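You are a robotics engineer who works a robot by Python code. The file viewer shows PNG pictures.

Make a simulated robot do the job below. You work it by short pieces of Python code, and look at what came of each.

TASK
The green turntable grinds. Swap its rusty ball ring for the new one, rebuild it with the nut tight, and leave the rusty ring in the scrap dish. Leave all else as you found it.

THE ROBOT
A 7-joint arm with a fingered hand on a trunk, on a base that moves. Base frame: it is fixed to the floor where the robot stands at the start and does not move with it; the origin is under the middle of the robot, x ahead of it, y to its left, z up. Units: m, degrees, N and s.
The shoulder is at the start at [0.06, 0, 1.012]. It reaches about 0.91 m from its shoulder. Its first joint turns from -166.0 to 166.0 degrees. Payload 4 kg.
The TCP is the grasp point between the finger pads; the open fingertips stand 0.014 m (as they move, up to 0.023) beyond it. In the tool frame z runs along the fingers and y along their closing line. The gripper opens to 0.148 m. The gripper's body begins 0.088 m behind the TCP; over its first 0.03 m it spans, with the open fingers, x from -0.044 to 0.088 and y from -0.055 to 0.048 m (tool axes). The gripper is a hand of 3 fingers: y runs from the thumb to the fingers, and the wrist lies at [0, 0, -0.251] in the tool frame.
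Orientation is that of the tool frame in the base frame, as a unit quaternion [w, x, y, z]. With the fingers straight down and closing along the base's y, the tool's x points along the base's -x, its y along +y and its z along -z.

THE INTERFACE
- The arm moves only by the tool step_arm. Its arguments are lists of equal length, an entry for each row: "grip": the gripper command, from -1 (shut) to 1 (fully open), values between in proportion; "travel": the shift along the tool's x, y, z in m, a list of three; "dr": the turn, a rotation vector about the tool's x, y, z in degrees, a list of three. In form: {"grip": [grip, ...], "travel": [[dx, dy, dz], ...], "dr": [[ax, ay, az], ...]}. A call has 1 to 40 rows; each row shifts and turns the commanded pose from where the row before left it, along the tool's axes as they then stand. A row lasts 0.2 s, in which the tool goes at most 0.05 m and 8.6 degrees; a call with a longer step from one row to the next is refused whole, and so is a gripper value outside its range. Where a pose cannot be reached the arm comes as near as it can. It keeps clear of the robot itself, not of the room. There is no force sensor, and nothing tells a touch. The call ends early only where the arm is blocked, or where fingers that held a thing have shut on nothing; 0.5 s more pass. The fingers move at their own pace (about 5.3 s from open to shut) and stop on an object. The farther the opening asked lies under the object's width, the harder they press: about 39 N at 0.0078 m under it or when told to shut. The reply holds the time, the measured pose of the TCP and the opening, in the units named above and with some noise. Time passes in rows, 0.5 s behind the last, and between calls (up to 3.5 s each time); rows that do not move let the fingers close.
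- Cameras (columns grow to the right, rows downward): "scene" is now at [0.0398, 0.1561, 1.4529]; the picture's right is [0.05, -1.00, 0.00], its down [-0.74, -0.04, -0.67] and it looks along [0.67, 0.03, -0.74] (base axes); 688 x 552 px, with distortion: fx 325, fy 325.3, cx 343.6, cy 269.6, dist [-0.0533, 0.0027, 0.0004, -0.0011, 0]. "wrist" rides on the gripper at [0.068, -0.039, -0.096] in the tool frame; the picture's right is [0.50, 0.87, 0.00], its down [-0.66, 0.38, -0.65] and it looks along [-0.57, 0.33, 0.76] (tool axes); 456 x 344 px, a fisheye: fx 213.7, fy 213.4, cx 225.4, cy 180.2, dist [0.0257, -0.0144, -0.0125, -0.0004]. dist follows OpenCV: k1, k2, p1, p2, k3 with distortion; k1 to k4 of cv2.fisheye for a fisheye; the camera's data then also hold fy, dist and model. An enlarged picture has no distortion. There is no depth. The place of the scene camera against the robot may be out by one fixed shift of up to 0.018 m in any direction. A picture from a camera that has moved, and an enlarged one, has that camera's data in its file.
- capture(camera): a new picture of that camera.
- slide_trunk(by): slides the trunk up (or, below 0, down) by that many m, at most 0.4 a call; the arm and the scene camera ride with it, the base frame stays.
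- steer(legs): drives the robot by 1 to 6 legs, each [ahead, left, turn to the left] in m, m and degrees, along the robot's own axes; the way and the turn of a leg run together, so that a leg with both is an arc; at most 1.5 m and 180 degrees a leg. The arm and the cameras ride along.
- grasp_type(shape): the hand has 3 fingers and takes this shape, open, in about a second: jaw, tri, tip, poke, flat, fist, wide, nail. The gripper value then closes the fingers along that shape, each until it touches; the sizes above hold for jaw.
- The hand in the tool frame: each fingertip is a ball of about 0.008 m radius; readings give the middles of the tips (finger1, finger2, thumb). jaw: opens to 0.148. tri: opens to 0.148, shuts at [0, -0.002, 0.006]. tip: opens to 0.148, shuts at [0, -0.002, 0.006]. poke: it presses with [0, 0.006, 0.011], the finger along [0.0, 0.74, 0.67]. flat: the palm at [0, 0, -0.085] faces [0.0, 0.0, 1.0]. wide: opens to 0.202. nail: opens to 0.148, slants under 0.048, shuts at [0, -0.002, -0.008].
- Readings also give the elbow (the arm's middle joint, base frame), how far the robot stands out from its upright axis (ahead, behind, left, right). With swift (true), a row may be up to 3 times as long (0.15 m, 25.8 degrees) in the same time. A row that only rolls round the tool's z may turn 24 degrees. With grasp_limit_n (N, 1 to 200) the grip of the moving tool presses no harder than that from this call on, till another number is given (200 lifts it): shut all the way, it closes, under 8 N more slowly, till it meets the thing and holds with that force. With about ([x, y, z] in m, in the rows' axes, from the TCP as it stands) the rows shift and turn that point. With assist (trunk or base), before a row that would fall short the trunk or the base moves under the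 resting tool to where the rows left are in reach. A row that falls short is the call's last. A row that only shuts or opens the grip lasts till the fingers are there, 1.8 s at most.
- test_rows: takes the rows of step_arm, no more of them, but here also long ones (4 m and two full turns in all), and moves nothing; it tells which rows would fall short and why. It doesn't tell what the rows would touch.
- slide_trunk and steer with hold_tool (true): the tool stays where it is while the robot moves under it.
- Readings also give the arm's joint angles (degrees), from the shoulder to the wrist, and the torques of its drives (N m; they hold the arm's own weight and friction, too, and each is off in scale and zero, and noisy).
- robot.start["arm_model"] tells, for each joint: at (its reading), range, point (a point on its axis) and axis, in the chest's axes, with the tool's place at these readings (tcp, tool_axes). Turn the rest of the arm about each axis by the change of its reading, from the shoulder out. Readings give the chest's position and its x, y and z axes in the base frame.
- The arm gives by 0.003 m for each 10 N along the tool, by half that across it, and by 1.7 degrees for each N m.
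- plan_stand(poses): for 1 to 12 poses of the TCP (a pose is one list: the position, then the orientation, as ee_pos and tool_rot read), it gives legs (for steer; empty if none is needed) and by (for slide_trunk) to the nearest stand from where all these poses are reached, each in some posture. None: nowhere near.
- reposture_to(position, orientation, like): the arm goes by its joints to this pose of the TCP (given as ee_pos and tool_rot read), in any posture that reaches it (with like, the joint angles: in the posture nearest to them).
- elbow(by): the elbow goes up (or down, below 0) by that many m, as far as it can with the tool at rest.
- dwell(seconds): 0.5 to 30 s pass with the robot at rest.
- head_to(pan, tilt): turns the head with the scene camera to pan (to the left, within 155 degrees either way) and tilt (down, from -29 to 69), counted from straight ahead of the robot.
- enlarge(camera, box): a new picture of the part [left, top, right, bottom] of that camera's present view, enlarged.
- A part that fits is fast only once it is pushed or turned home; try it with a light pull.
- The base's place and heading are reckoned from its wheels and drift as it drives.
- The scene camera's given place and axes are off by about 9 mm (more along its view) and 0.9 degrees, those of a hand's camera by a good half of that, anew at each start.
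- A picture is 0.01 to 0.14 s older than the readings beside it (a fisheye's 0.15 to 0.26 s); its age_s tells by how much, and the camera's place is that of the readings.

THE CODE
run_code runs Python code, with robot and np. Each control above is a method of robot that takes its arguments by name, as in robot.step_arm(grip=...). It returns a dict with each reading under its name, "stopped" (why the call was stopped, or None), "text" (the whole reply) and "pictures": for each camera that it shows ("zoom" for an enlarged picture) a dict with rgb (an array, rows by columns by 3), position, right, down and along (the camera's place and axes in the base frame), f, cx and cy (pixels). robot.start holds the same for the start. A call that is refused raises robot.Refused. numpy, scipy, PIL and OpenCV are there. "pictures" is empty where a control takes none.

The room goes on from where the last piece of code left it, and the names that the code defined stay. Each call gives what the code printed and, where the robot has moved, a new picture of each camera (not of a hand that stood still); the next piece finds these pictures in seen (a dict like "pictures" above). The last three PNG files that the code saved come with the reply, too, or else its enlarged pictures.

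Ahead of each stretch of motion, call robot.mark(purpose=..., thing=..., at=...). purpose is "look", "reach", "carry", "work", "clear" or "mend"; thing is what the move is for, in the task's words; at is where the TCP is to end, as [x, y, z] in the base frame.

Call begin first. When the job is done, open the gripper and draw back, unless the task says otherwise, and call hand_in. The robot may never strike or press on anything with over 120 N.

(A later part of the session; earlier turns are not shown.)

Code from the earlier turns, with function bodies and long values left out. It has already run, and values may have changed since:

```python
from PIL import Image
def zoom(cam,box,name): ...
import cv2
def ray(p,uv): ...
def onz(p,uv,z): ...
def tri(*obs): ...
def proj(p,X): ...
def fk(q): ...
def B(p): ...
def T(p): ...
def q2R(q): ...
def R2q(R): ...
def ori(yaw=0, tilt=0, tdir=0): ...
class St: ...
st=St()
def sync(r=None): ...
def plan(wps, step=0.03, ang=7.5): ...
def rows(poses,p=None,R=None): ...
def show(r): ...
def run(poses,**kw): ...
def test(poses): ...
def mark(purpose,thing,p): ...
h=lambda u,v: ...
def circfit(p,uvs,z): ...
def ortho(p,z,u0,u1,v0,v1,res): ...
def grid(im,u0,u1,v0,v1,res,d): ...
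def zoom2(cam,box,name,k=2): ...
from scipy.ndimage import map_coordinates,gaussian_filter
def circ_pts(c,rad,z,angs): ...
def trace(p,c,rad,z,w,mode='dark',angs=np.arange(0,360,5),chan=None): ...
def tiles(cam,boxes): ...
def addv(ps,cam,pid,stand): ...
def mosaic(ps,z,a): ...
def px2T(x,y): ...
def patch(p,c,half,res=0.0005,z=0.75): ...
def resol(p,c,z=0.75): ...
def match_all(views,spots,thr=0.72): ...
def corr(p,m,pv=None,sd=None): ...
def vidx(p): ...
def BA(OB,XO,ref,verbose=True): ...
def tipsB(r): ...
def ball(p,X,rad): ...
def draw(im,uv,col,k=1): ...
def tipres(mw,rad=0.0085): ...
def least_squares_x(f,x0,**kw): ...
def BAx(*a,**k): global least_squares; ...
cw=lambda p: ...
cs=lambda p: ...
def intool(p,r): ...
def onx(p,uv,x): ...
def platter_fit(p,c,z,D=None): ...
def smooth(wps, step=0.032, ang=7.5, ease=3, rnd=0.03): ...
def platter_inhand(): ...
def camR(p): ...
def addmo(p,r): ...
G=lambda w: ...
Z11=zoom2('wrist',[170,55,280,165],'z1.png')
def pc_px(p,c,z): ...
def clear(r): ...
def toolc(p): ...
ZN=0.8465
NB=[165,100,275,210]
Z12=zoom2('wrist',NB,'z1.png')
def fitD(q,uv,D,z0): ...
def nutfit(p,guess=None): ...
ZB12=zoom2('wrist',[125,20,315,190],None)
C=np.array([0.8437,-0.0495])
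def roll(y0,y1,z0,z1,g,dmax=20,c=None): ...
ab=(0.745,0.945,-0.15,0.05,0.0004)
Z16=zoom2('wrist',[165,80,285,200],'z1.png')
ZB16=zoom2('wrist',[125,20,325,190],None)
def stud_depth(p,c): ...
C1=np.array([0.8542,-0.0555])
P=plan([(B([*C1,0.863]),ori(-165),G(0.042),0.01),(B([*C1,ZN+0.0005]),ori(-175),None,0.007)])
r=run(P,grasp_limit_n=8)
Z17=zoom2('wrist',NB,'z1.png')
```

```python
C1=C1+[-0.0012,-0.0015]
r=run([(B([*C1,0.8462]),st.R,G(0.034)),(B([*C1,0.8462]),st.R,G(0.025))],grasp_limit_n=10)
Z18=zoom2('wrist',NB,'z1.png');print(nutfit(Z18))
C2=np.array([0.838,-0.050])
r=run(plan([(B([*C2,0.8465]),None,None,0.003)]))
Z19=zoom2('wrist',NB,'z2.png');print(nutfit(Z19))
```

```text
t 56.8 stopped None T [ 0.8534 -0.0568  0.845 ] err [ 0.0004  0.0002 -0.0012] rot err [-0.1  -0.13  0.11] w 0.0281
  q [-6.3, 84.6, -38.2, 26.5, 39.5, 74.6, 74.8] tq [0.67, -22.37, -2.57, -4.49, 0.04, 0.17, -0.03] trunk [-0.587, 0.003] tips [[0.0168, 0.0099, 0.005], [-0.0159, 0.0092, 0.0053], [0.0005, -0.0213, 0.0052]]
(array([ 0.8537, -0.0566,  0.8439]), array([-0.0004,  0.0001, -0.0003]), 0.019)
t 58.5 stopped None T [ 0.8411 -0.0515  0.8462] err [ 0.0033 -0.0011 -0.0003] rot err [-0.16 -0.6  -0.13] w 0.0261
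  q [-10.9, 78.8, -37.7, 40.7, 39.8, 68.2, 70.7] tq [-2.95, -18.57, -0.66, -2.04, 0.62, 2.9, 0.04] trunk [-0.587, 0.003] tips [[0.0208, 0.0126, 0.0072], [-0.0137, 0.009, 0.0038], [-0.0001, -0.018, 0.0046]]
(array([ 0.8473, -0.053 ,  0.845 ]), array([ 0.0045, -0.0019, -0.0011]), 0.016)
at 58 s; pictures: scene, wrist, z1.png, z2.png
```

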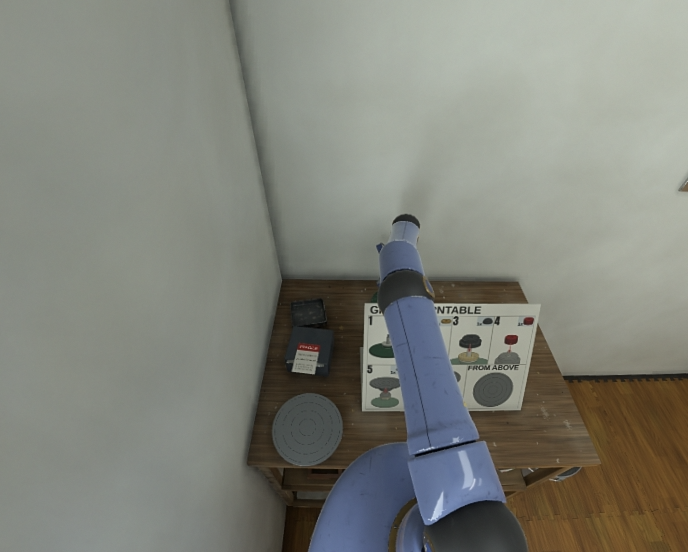

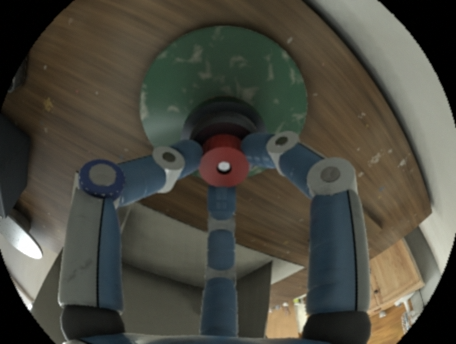

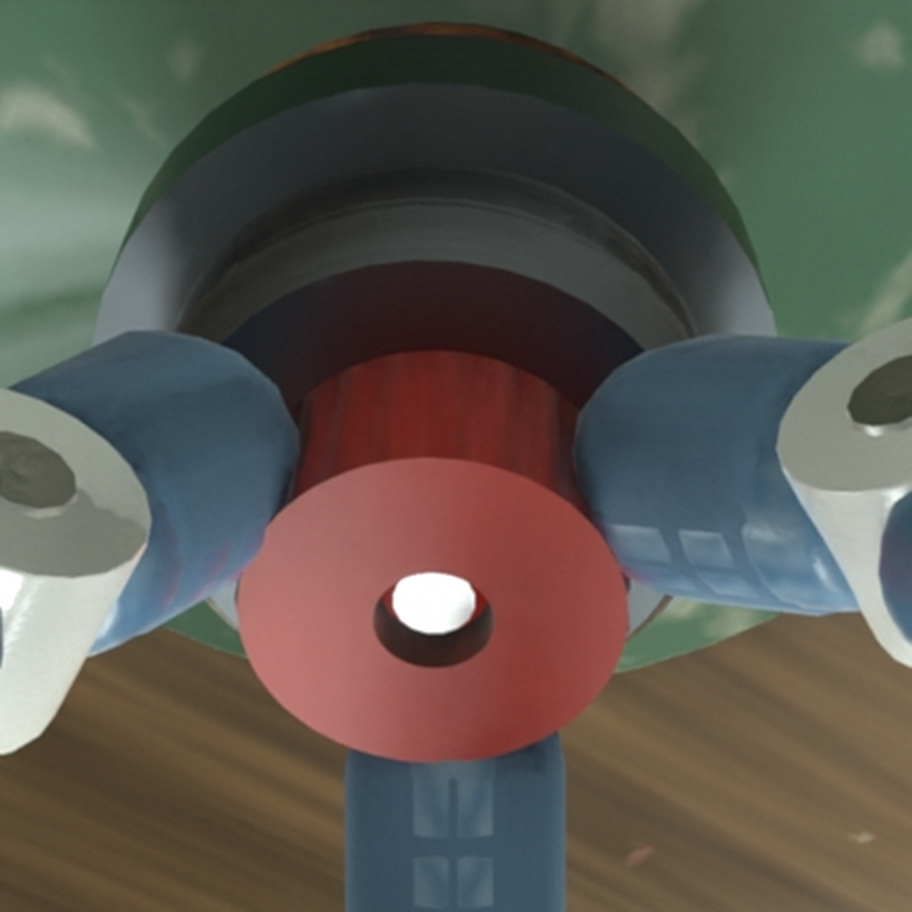

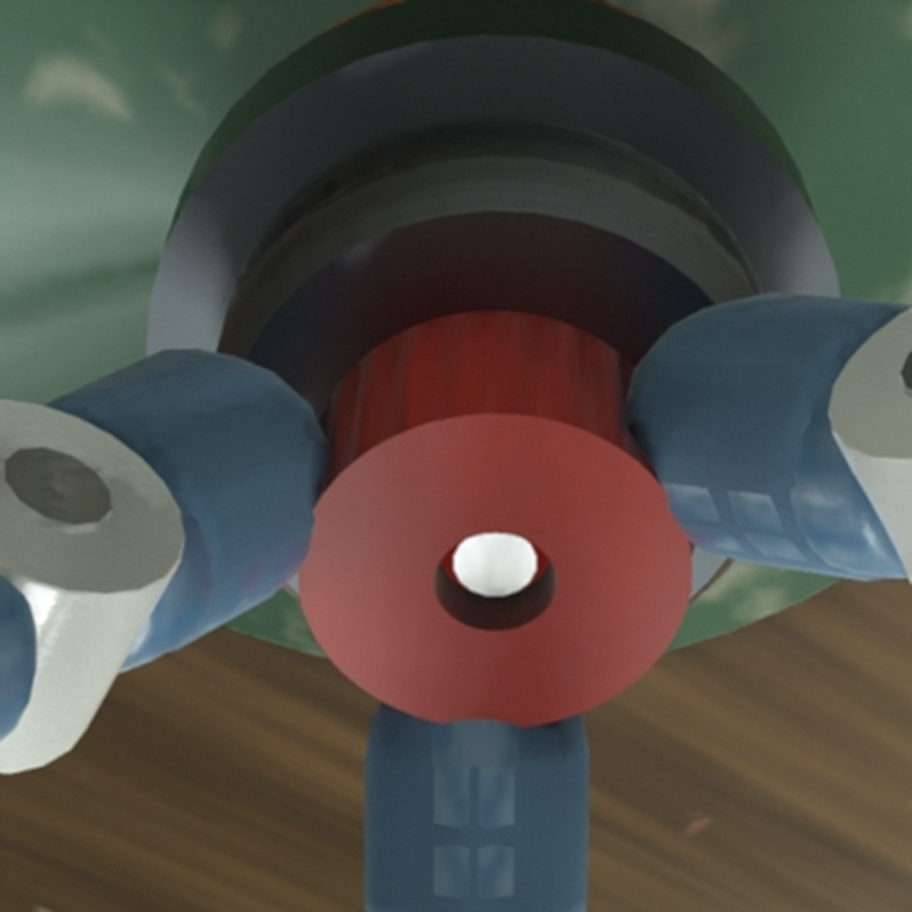

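```python
C=np.array([0.842,-0.0515])
r=run(plan([(B([0.834,-0.0485,0.8465]),None,None,0.003),(B([0.838,-0.050,0.8465]),None,None,0.003),(B([*C,0.8465]),None,G(0.036),0.0015)]))
Z20=zoom2('wrist',NB,'z2.png');print(nutfit(Z20))
```

```text
t 60.4 stopped None T [ 0.8431 -0.0508  0.8464] err [ 0.0009  0.0008 -0.0001] rot err [-0.09 -0.24 -0.01] w 0.0369
  q [-9.9, 80.1, -37.6, 37.7, 39.6, 69.9, 71.6] tq [-0.2, -21.81, -2.63, -4.72, 0.34, 0.39, 0.0] trunk [-0.587, 0.003] tips [[0.0222, 0.0129, 0.0051], [-0.0223, 0.0122, 0.0059], [-0.0004, -0.0259, 0.0052]]
(array([ 0.8478, -0.0537,  0.8449]), array([ 0.0044, -0.0027, -0.001 ]), 0.015)
at 60 s; pictures: scene, wrist, z2.png
```

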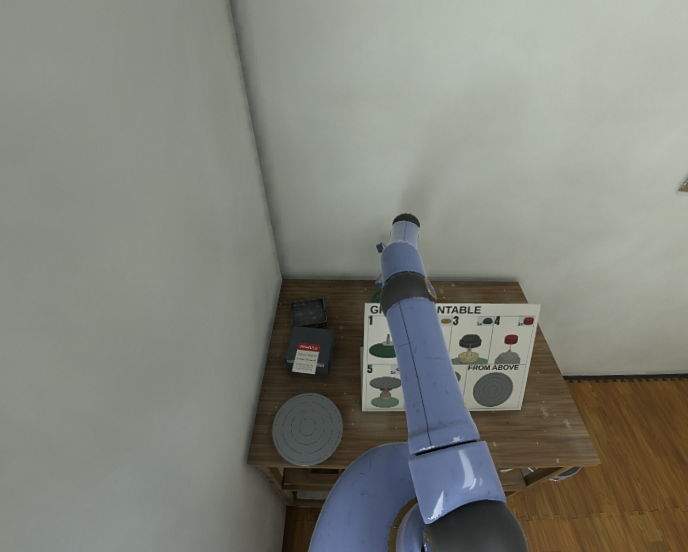

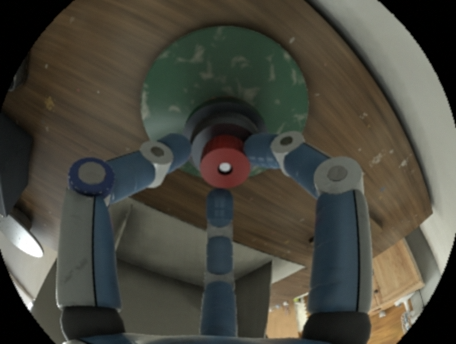

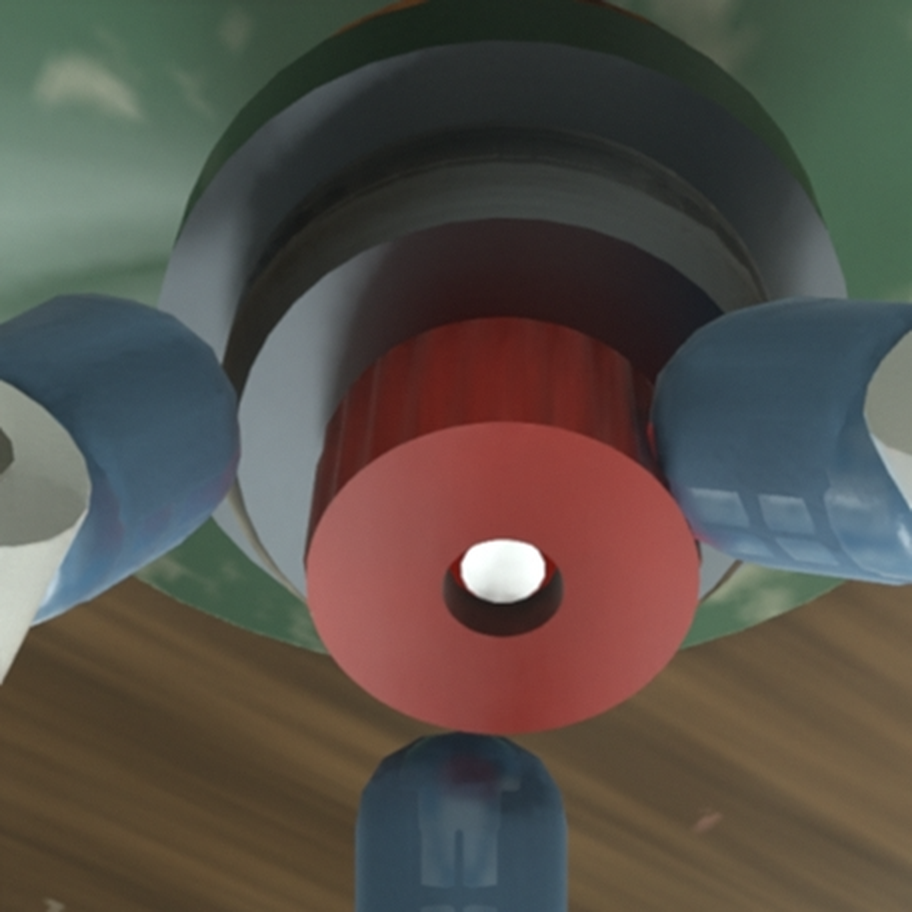

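```python
C=np.array([0.8467,-0.0542]);ZN=0.8462
mark('work','nut',B([*C,ZN+0.0015]))
r=run([(B([*C,ZN]),st.R,G(0.036)),(B([*C,ZN]),st.R,G(0.025))],grasp_limit_n=7)
def even(r):
    t=np.array(r['fingertips']);a=np.degrees(np.arctan2(t[:,1],t[:,0]))-[30,150,-90]
    return abs(a).max()<9 and np.linalg.norm(t[:,:2].mean(0))<0.0028
Z21=zoom2('wrist',NB,'z1.png');f=nutfit(Z21);print(f,stud_depth(Z21,f[0]))
r=run(roll(-175,-85,ZN,ZN+0.0005,st.g,15));print(clear(r))
Z22=zoom2('wrist',NB,'z2.png');f=nutfit(Z22);print(f,stud_depth(Z22,f[0]))
if even(r):
    r=run(roll(-85,75,ZN+0.0005,ZN+0.0014,st.g,18));print(clear(r))
    Z23=zoom2('wrist',NB,'z3.png');f=nutfit(Z23);print(f,stud_depth(Z23,f[0]))
```

```text
t 61.6 stopped None T [ 0.8468 -0.054   0.8465] err [0.0001 0.0003 0.0003] rot err [-0.09 -0.24 -0.  ] w 0.0289
  q [-8.8, 81.3, -37.6, 34.6, 39.5, 71.2, 72.5] tq [0.23, -22.99, -3.15, -4.82, 0.14, 0.0, -0.01] trunk [-0.587, 0.003] tips [[0.0178, 0.0102, 0.0053], [-0.0151, 0.0089, 0.0041], [0.0002, -0.0201, 0.0047]]
(array([ 0.8477, -0.053 ,  0.8452]), array([ 0.0005, -0.0005,  0.    ]), 0.018) 0.0024
t 63.3 stopped None T [ 0.8469 -0.0531  0.8463] err [ 0.      0.0012 -0.0004] rot err [0.   0.   0.14] w 0.0278
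  q [-6.1, 80.1, -27.5, 33.5, 28.8, 70.1, -14.9] tq [0.07, -22.44, -2.08, -4.74, 0.18, 0.67, 0.0] trunk [-0.587, 0.003] tips [[0.0172, 0.0105, 0.0056], [-0.0164, 0.0088, 0.0048], [0.0002, -0.0201, 0.0047]]
0.097
(array([ 0.8518, -0.056 ,  0.8401]), array([ 0.0043, -0.0032, -0.005 ]), 0.218) 0.00315
t 65.6 stopped None T [ 0.8469 -0.0531  0.8457] err [ 0.      0.0012 -0.0019] rot err [0.09 0.08 0.09] w 0.0274
  q [-0.2, 78.4, -5.8, 33.6, 6.1, 68.2, -168.4] tq [1.65, -23.62, -1.87, -6.22, -0.6, -0.17, -0.01] trunk [-0.587, 0.003] tips [[0.0172, 0.0105, 0.0056], [-0.0164, 0.0087, 0.0048], [0.0002, -0.0201, 0.0047]]
0.102
(array([ 0.8458, -0.052 ,  0.8462]), array([-0.0004,  0.001 , -0.0001]), 0.06) 0.00345
at 66 s; pictures: scene, wrist, z1.png, z2.png, z3.png
```

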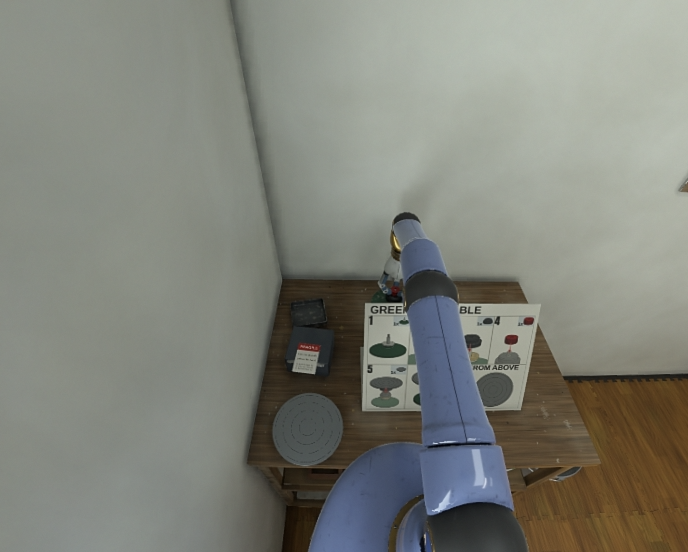

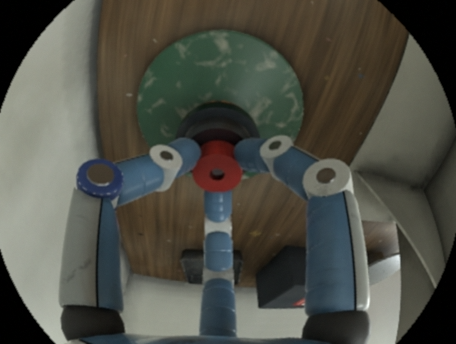

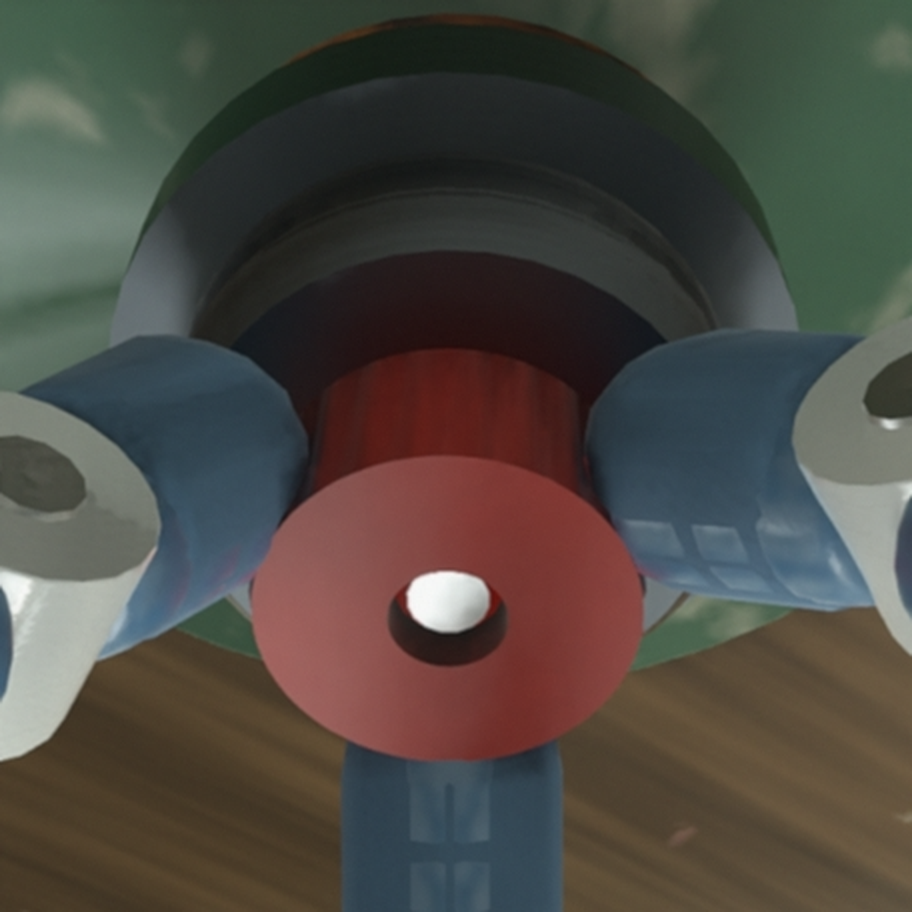

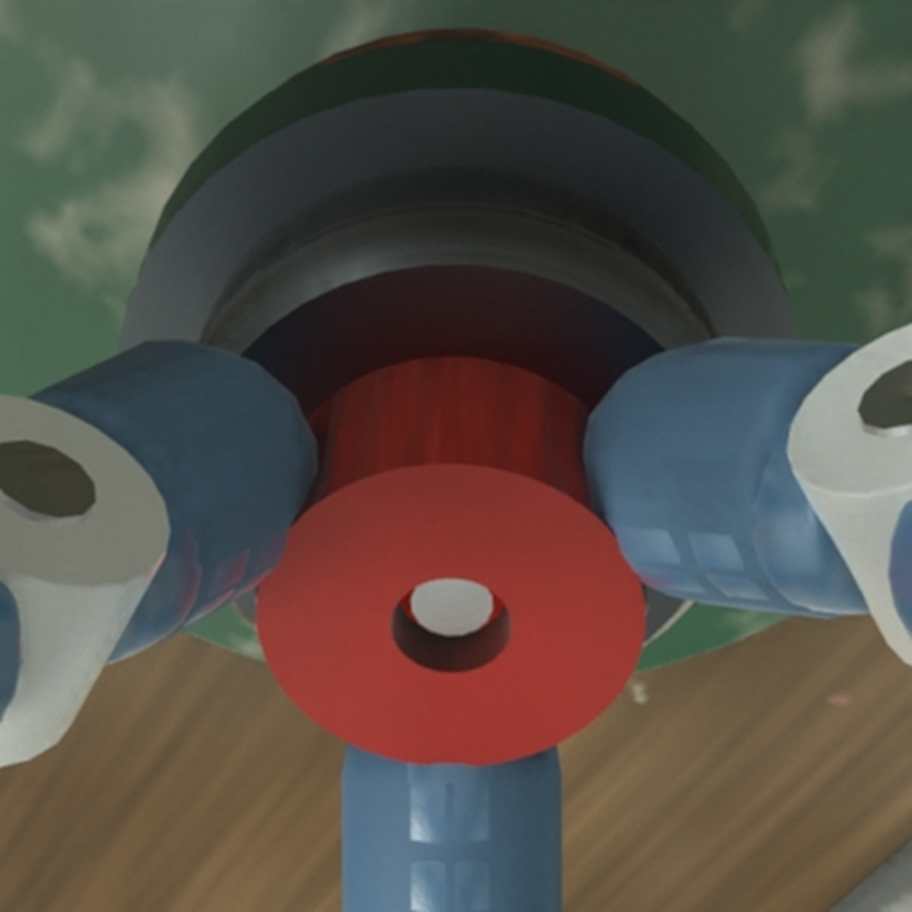

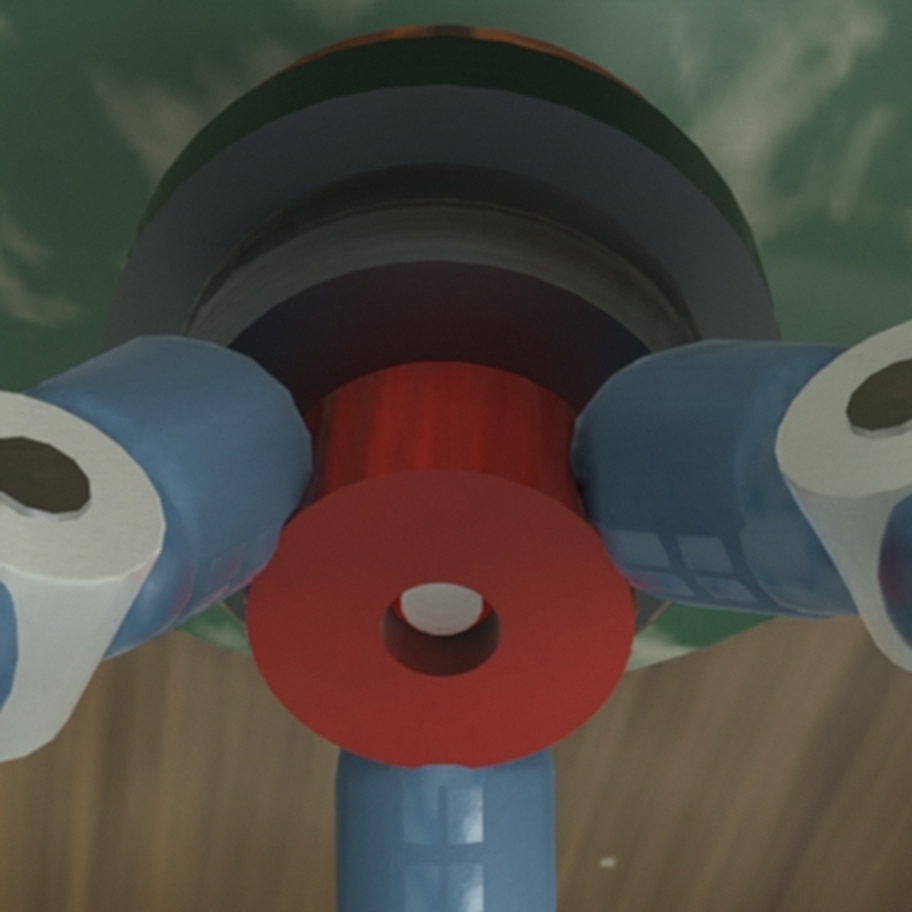

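```python
def nutfit2(p,g=None):
    # from the hand's own axis as first guess
    q=cw(p);t=T(toolc(p)[0]);c=t.copy() if g is None else t+g
    for w in (0.002,0.001,0.0005):
        uv=trace(q,c[:2],0.014,c[2],w,'abs',chan=[1,-0.4,-0.4]);c,e=fitD(q,uv,0.028,c[2])
    return c,c-t,e
def look(name='z1.png',g=None):
    z=zoom2('wrist',NB,name);f=nutfit2(z,g);d=stud_depth(z,f[0]);print('nut',f,'stud depth',d);return z,f,d
for z in (Z12,Z21,Z22,Z23):
    f=nutfit2(z);print(f,stud_depth(z,f[0]))
ZN+=0.0014
r=run([(B([*C,ZN+0.0015]),st.R,st.g),(B([*C,ZN+0.003]),st.R,st.g)])
z,f,d=look()
```

```text
(array([ 0.8448, -0.0484,  0.8437]), array([-0.0019,  0.0016, -0.0016]), 0.019) 0.002
(array([ 0.8476, -0.053 ,  0.8452]), array([ 0.0005, -0.0005,  0.    ]), 0.02) 0.0024
(array([ 0.8488, -0.0528,  0.8448]), array([ 0.0012, -0.    , -0.0003]), 0.019) 0.00265
(array([ 0.8457, -0.0518,  0.8458]), array([-0.0005,  0.0012, -0.0005]), 0.03) 0.00335
t 66.4 stopped None T [ 0.846  -0.0519  0.8475] err [-0.001   0.0022 -0.0031] rot err [0.01 0.16 0.33] w 0.0273
  q [-0.2, 78.2, -5.7, 33.7, 6.1, 68.4, -168.5] tq [1.79, -26.15, -1.89, -7.42, -0.49, -0.14, -0.03] trunk [-0.587, 0.003] tips [[0.0164, 0.0088, 0.0048], [-0.0164, 0.0087, 0.0048], [0.0002, -0.0201, 0.0047]]
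nut (array([ 0.8464, -0.0512,  0.8464]), array([-0.0005,  0.001 , -0.0011]), 0.029) stud depth 0.0032
at 66 s; pictures: scene, wrist, z1.png
```

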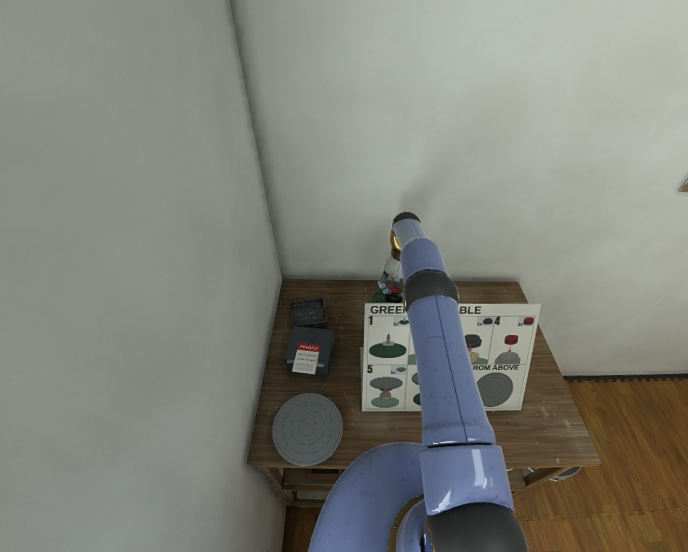

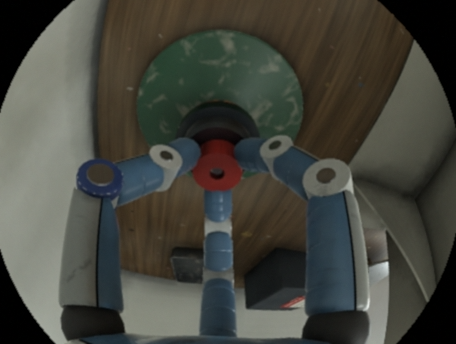

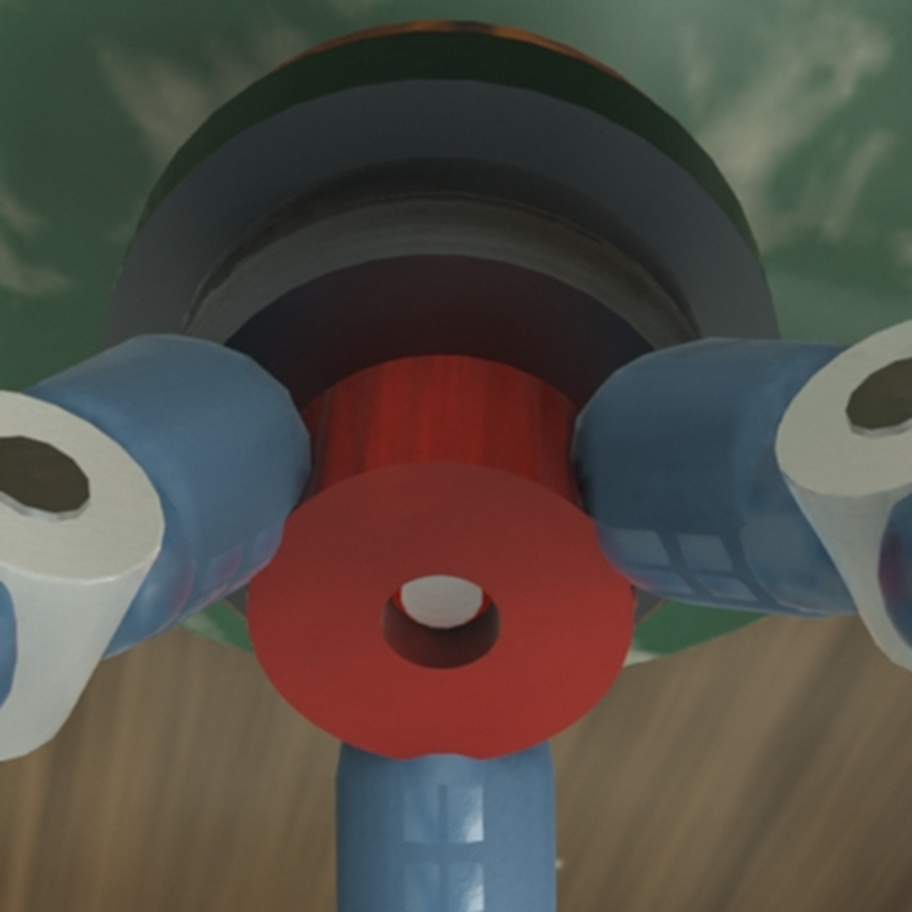

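```python
def windback(y0,y1,z):
    r=run([(B([*C,z]),ori(y0),st.g),(B([*C,z]),ori(y0),G(0.039))]+roll(y0,y1,z,z,G(0.039),22));print('clear',clear(r));return look('z1.png')
def unscrew(y0,y1,f,bias=0.0015):
    global C,ZN
    C=C+f[1][:2]*0.8;ZN=ZN+f[1][2]+0.0003
    r=run([(B([*C,ZN]),st.R,G(0.035)),(B([*C,ZN]),st.R,G(0.025))],grasp_limit_n=7)
    if not even(r): return
    dz=0.0015*(y1-y0)/360;ym=(y0+y1)/2
    r=run(roll(y0,ym,ZN,ZN+dz/2+bias/2,st.g,18))
    if not even(r): return
    r=run(roll(ym,y1,ZN+dz/2+bias/2,ZN+dz+bias,st.g,18));ZN+=dz
    return look('z2.png')
C=np.array([0.8466,-0.0532]);ZN=0.8473
z,f,d=windback(75,-255,ZN)
if np.linalg.norm(f[1])<0.0035: o=unscrew(-255,75,f)
print(C,ZN)
```

```text
t 71.2 stopped None T [ 0.846  -0.0523  0.8471] err [-0.0007  0.0008 -0.0002] rot err [-0.29 -0.22 -0.  ] w 0.0398
  q [-11.1, 84.2, -48.6, 33.8, 51.0, 73.5, 150.3] tq [0.21, -22.05, -3.27, -3.78, 0.08, -0.07, -0.02] trunk [-0.587, 0.003] tips [[0.0234, 0.0131, 0.0057], [-0.0238, 0.0141, 0.006], [-0.0004, -0.0276, 0.0058]]
clear 0.088
nut (array([ 0.8472, -0.0535,  0.8452]), array([-0.0008, -0.0003, -0.0003]), 0.019) stud depth 0.00345
t 73.2 stopped None T [ 0.8467 -0.0519  0.8489] err [0.0006 0.0016 0.0016] rot err [-0.06 -0.1   0.31] w 0.0263
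  q [-11.2, 84.0, -48.5, 34.3, 50.8, 73.3, 149.9] tq [0.09, -18.95, -2.66, -3.39, 0.2, 0.1, 0.0] trunk [-0.592, -0.003] tips [[0.016, 0.0093, 0.0047], [-0.0158, 0.0092, 0.0053], [-0.0002, -0.0201, 0.0057]]
t 75.8 stopped None T [ 0.8453 -0.0515  0.8494] err [-0.0009  0.0018  0.0006] rot err [ 0.09 -0.08  0.18] w 0.0271
  q [-6.4, 79.7, -27.8, 34.2, 29.2, 69.9, -10.0] tq [0.48, -20.8, -1.85, -3.68, -0.08, 0.84, 0.0] trunk [-0.592, -0.003] tips [[0.0158, 0.0113, 0.0048], [-0.0157, 0.0099, 0.005], [-0.0003, -0.0188, 0.0045]]
t 78.3 stopped None T [ 0.8468 -0.0524  0.8491] err [ 0.0007  0.0011 -0.0011] rot err [ 0.07 -0.25 -0.07] w 0.0258
  q [-0.2, 77.5, -5.5, 35.3, 6.0, 67.1, -168.3] tq [0.4, -18.1, -0.59, -3.47, 0.05, 0.18, -0.05] trunk [-0.587, 0.003] tips [[0.0162, 0.0097, 0.0047], [-0.0161, 0.0089, 0.0049], [-0.0002, -0.021, 0.0062]]
nut (array([ 0.8467, -0.0529,  0.8476]), array([ 0.0005,  0.0008, -0.0012]), 0.04) stud depth 0.00445
[ 0.8459 -0.0534] 0.8487098950856303
at 78 s; pictures: scene, wrist, z1.png, z2.png
```

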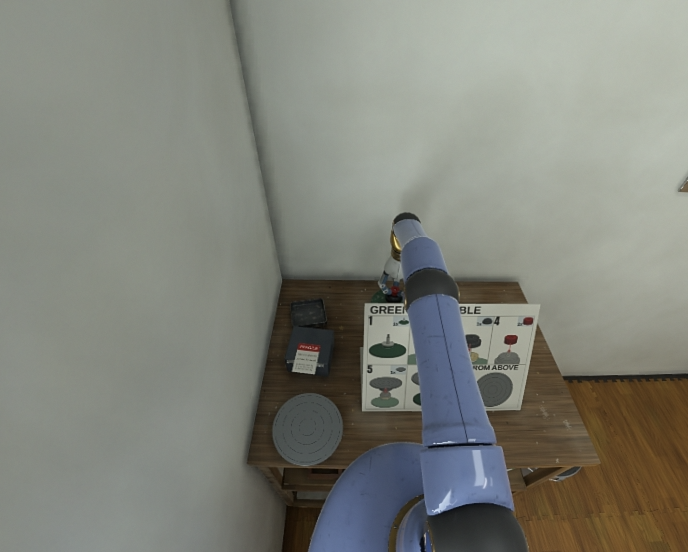

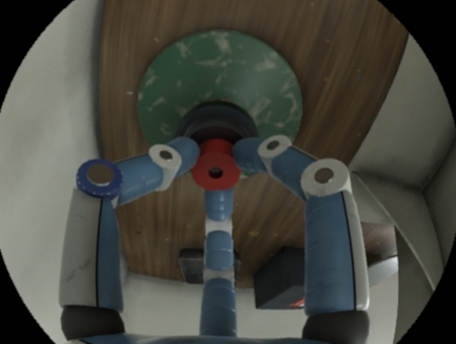

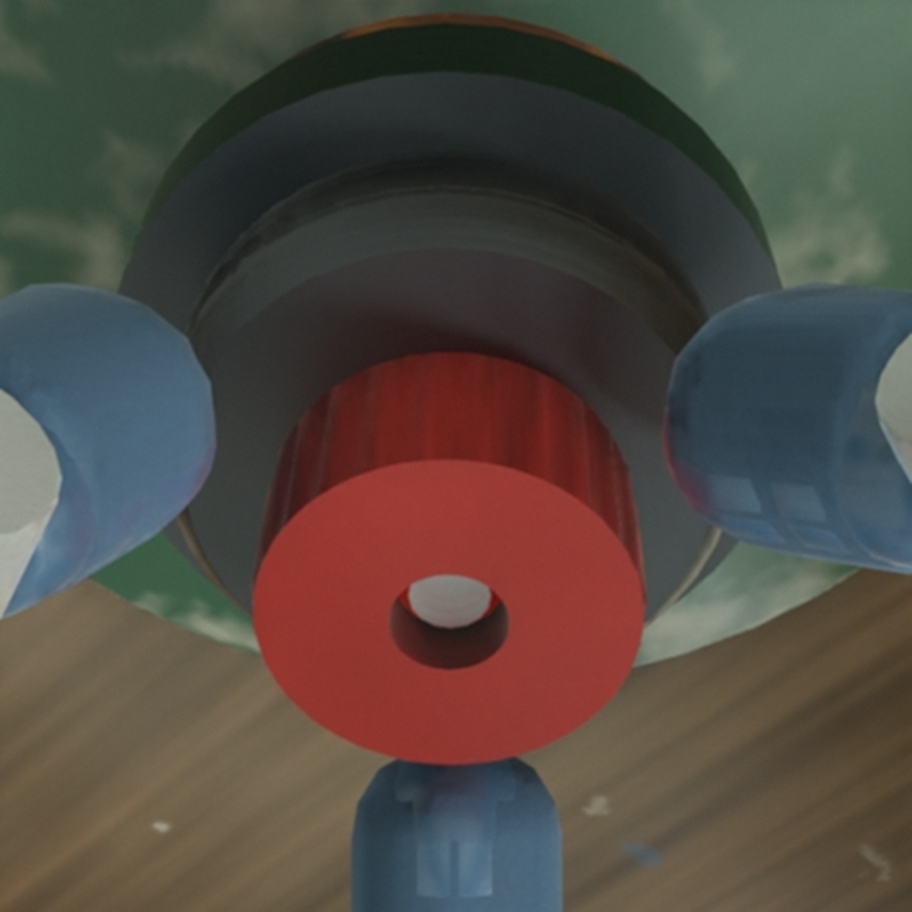

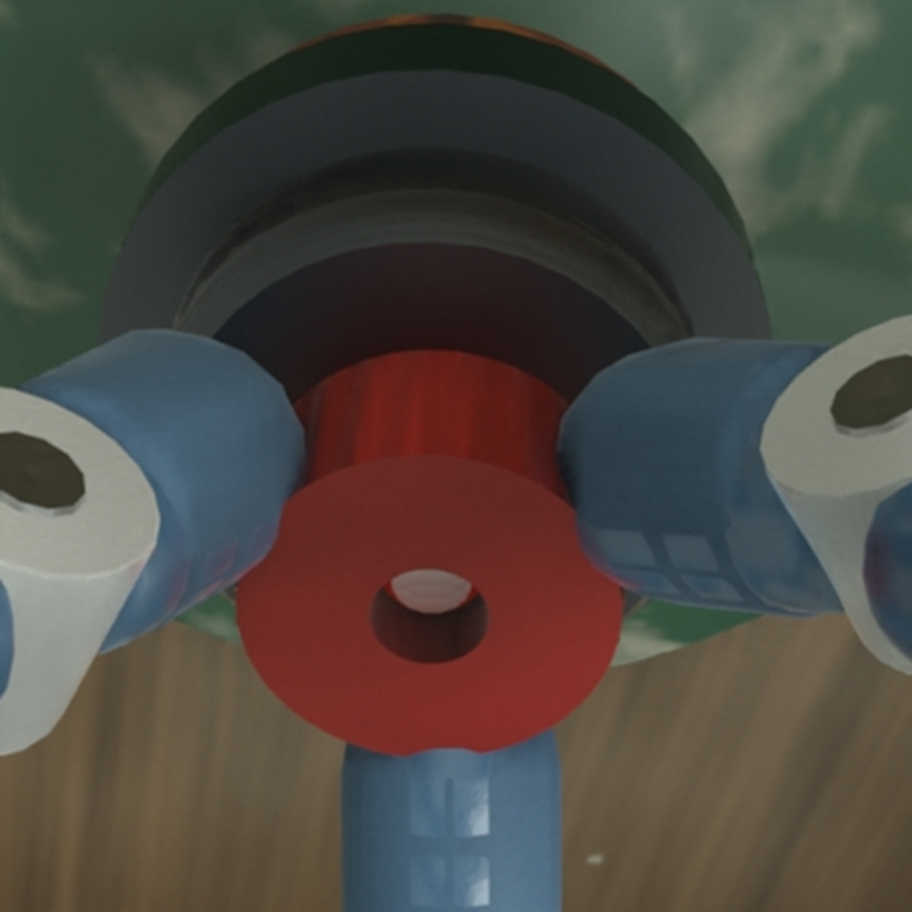

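```python
r=run([(B([*C,ZN+0.0035]),st.R,st.g)])
z,f,d=look('z3.png')
def unscrew(y0,y1,f,bias=0.003):
    global C,ZN
    C=C+f[1][:2]*0.7;ZN=ZN+f[1][2]+0.0003
    r=run([(B([*C,ZN]),st.R,G(0.035)),(B([*C,ZN]),st.R,G(0.025))],grasp_limit_n=7)
    if not even(r): return
    dz=0.00125*(y1-y0)/360;ym=y1-50
    r=run(roll(y0,ym,ZN,ZN+dz+0.0005,st.g,19)+roll(ym,y1,ZN+dz+0.0005,ZN+dz+bias,st.g,17));ZN+=dz
    return look('z2.png')
if d<0.0052:
    z,f,d=windback(75,-255,ZN)
    if np.linalg.norm(f[1])<0.0035: o=unscrew(-255,75,f)
print(C,ZN)
```

```text
t 78.9 stopped None T [ 0.8466 -0.0524  0.8495] err [ 0.0005  0.0011 -0.0027] rot err [ 0.06 -0.41 -0.16] w 0.0267
  q [-0.3, 77.0, -5.5, 36.1, 6.0, 66.7, -168.2] tq [0.02, -19.42, -0.57, -4.75, 0.18, 0.72, 0.02] trunk [-0.587, 0.003] tips [[0.0162, 0.0097, 0.0047], [-0.0161, 0.0089, 0.0049], [-0.0002, -0.021, 0.0062]]
nut (array([ 0.8463, -0.0527,  0.8475]), array([ 0.0005,  0.0011, -0.0018]), 0.035) stud depth 0.00445
t 84.2 stopped None T [ 0.846  -0.0531  0.8479] err [-0.      0.0003 -0.0008] rot err [ 0.1  -0.06 -0.1 ] w 0.0395
  q [-10.1, 82.2, -42.9, 34.7, 45.1, 72.4, 151.1] tq [0.11, -21.84, -3.13, -4.15, 0.14, 0.11, -0.04] trunk [-0.587, 0.003] tips [[0.0244, 0.0129, 0.0065], [-0.0238, 0.014, 0.0059], [0.0, -0.0264, 0.0055]]
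clear 0.093
nut (array([ 0.8463, -0.0522,  0.8506]), array([-0.0003,  0.0007,  0.0023]), 0.015) stud depth 0.0045
t 85.9 stopped None T [ 0.8455 -0.0522  0.85  ] err [-0.0004  0.0007 -0.0013] rot err [ 0.1  -0.06  0.06] w 0.0271
  q [-10.1, 82.0, -42.9, 34.7, 45.1, 72.6, 151.1] tq [0.02, -21.97, -2.89, -3.86, 0.2, 0.18, -0.03] trunk [-0.587, 0.003] tips [[0.017, 0.0104, 0.0051], [-0.0167, 0.0089, 0.0052], [0.0003, -0.0195, 0.0049]]
t 90.0 stopped None T [ 0.8466 -0.0533  0.8533] err [ 0.0009 -0.0003 -0.0022] rot err [-0.09 -0.08  0.01] w 0.0262
  q [0.7, 77.2, -2.2, 34.7, 2.3, 68.1, -167.2] tq [-0.26, -24.0, -0.56, -7.21, 0.15, 0.12, 0.01] trunk [-0.587, 0.003] tips [[0.0165, 0.0097, 0.0053], [-0.016, 0.0092, 0.005], [0.0009, -0.0208, 0.0047]]
nut (array([ 0.8478, -0.0513,  0.8482]), array([ 0.0002,  0.0009, -0.0038]), 0.038) stud depth 0.00335
[ 0.8458 -0.0529] 0.8524747341214527
at 90 s; pictures: scene, wrist, z3.png, z1.png, z2.png
```

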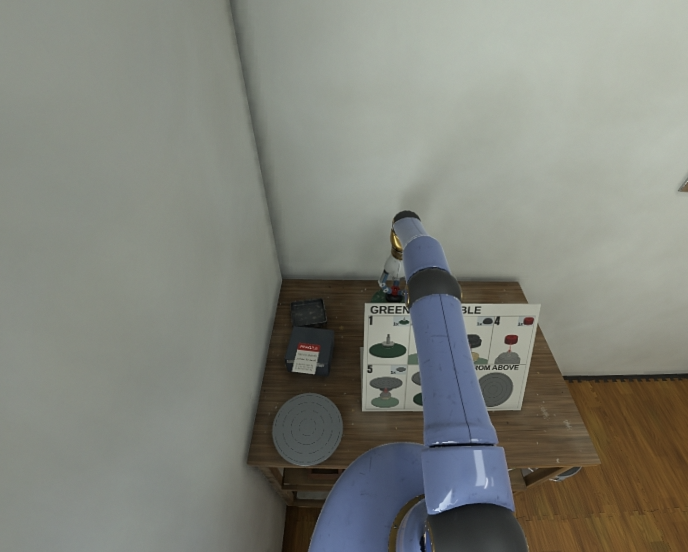

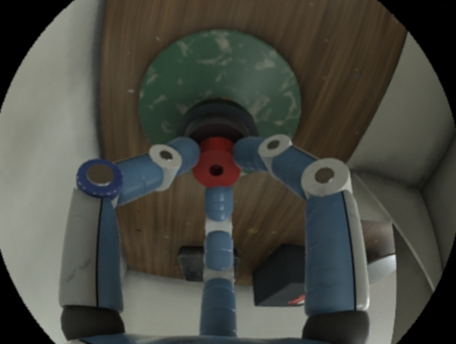

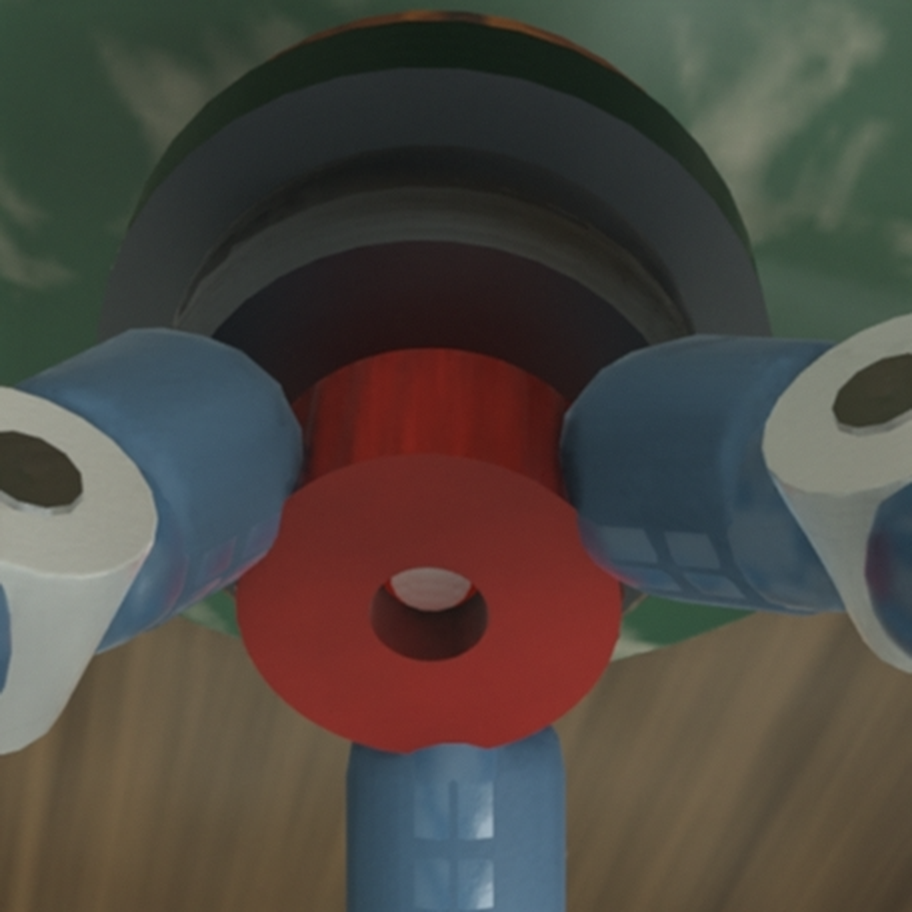

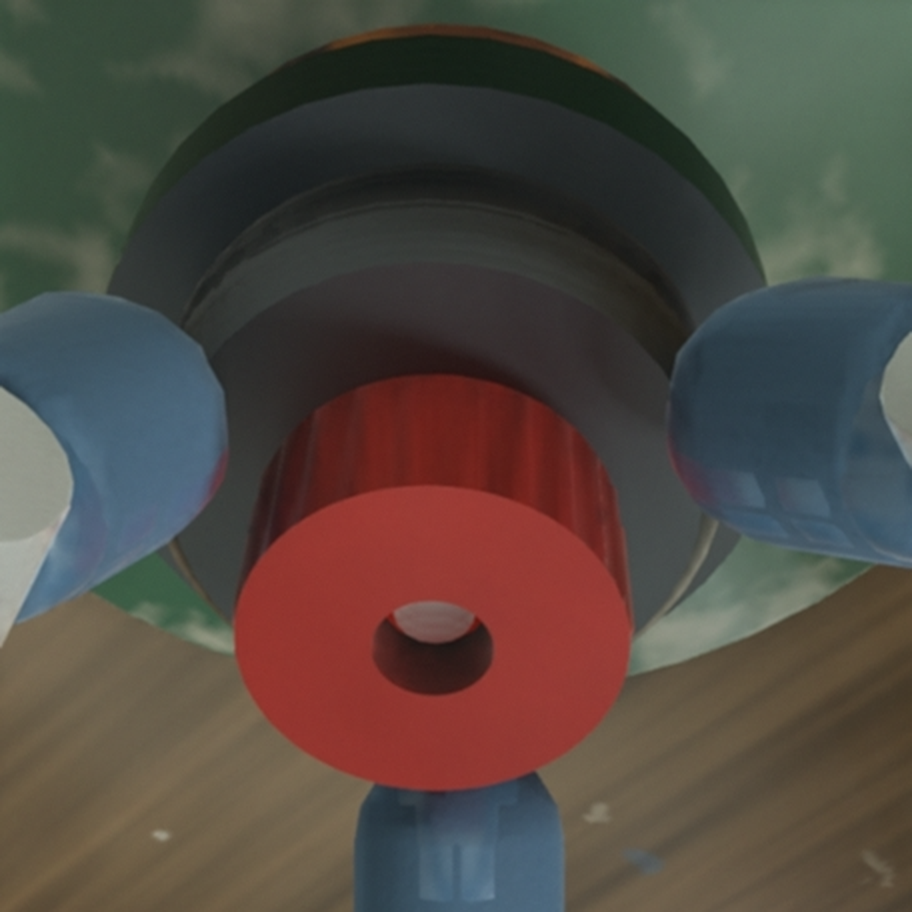

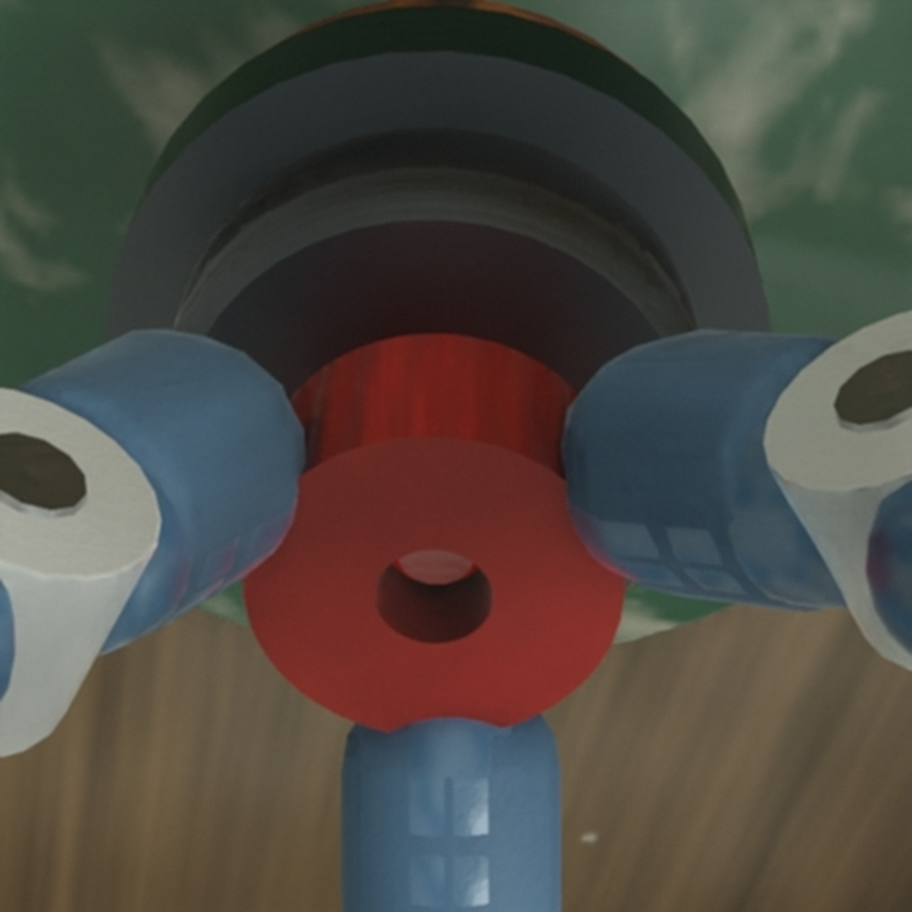

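```python
def stud_depth(p,c):
    q=cw(p);g=gaussian_filter(p['rgb'][...,1:].astype(float).mean(2),0.7)
    dirn=c[:2]-T(q['position'])[:2];dirn/=np.linalg.norm(dirn)
    ds=np.arange(0.0008,0.0082,0.00002);uv=proj(q,B(np.c_[np.tile(c[:2]+0.003*dirn,(len(ds),1)),c[2]-ds]))
    s=sum(map_coordinates(g,[uv[:,1],uv[:,0]+k],order=3) for k in (-2,-1,0,1,2))/5;gr=np.gradient(s)
    return round(float(ds[np.argmax(gr)]),5) if gr.max()>0.35 else 0.009
print([stud_depth(z_,nutfit2(z_)[0]) for z_ in (Z12,Z21,Z22,Z23,z,o[0])])
ZN=0.8485
z,f,d=windback(75,-255,ZN)
def unscrew(y0,y1,f,bias=0.003):
    global C,ZN
    C=C+f[1][:2]*0.7;ZN=ZN+0.5*(f[1][2]-0.001)
    r=run([(B([*C,ZN]),st.R,G(0.035)),(B([*C,ZN]),st.R,G(0.025))],grasp_limit_n=7)
    if not even(r): return
    dz=0.00125*(y1-y0)/360;ym=y1-50
    r=run(roll(y0,ym,ZN,ZN+dz,st.g,19)+roll(ym,y1,ZN+dz,ZN+dz+bias,st.g,17));ZN+=dz
    return look('z2.png')
if np.linalg.norm(f[1])<0.0035: o=unscrew(-255,75,f)
print(C,ZN)
```

```text
[0.00208, 0.00236, 0.00264, 0.00322, 0.0044, 0.00554]
t 94.8 stopped None T [ 0.8456 -0.0523  0.8474] err [-0.0003  0.0006 -0.0011] rot err [-0.13  0.22 -0.1 ] w 0.0395
  q [-10.1, 82.7, -43.9, 34.0, 45.9, 73.0, 151.4] tq [0.16, -21.55, -2.91, -4.5, 0.15, 0.06, -0.04] trunk [-0.587, 0.003] tips [[0.0233, 0.0129, 0.0058], [-0.024, 0.0134, 0.0062], [0.0003, -0.027, 0.0059]]
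clear 0.09
nut (array([ 0.8475, -0.0524,  0.8489]), array([-0.0004,  0.0002,  0.0018]), 0.012) stud depth 0.00556
t 96.3 stopped None T [ 0.8455 -0.0523  0.8478] err [-0.0001  0.0004 -0.0011] rot err [0.   0.   0.06] w 0.0267
  q [-10.3, 82.4, -43.8, 34.5, 45.9, 72.8, 150.9] tq [0.09, -21.43, -2.93, -4.47, 0.1, 0.51, 0.06] trunk [-0.587, 0.003] tips [[0.0166, 0.0096, 0.0046], [-0.0154, 0.0097, 0.0052], [-0.0005, -0.0206, 0.0053]]
t 100.4 stopped None T [ 0.8463 -0.0527  0.8501] err [ 0.0008  0.0002 -0.0029] rot err [-0.15  0.17  0.25] w 0.0262
  q [0.6, 77.5, -2.3, 34.6, 2.3, 68.0, -167.2] tq [0.45, -25.8, -0.71, -7.16, 0.0, 0.25, 0.01] trunk [-0.587, 0.003] tips [[0.017, 0.0087, 0.0057], [-0.0171, 0.0089, 0.005], [-0.0005, -0.0206, 0.0053]]
nut (array([ 0.8477, -0.0514,  0.8503]), array([ 0.0007,  0.0012, -0.0004]), 0.017) stud depth 0.00668
[ 0.8455 -0.0528] 0.8500339260622429
at 100 s; pictures: scene, wrist, z1.png, z2.png
```

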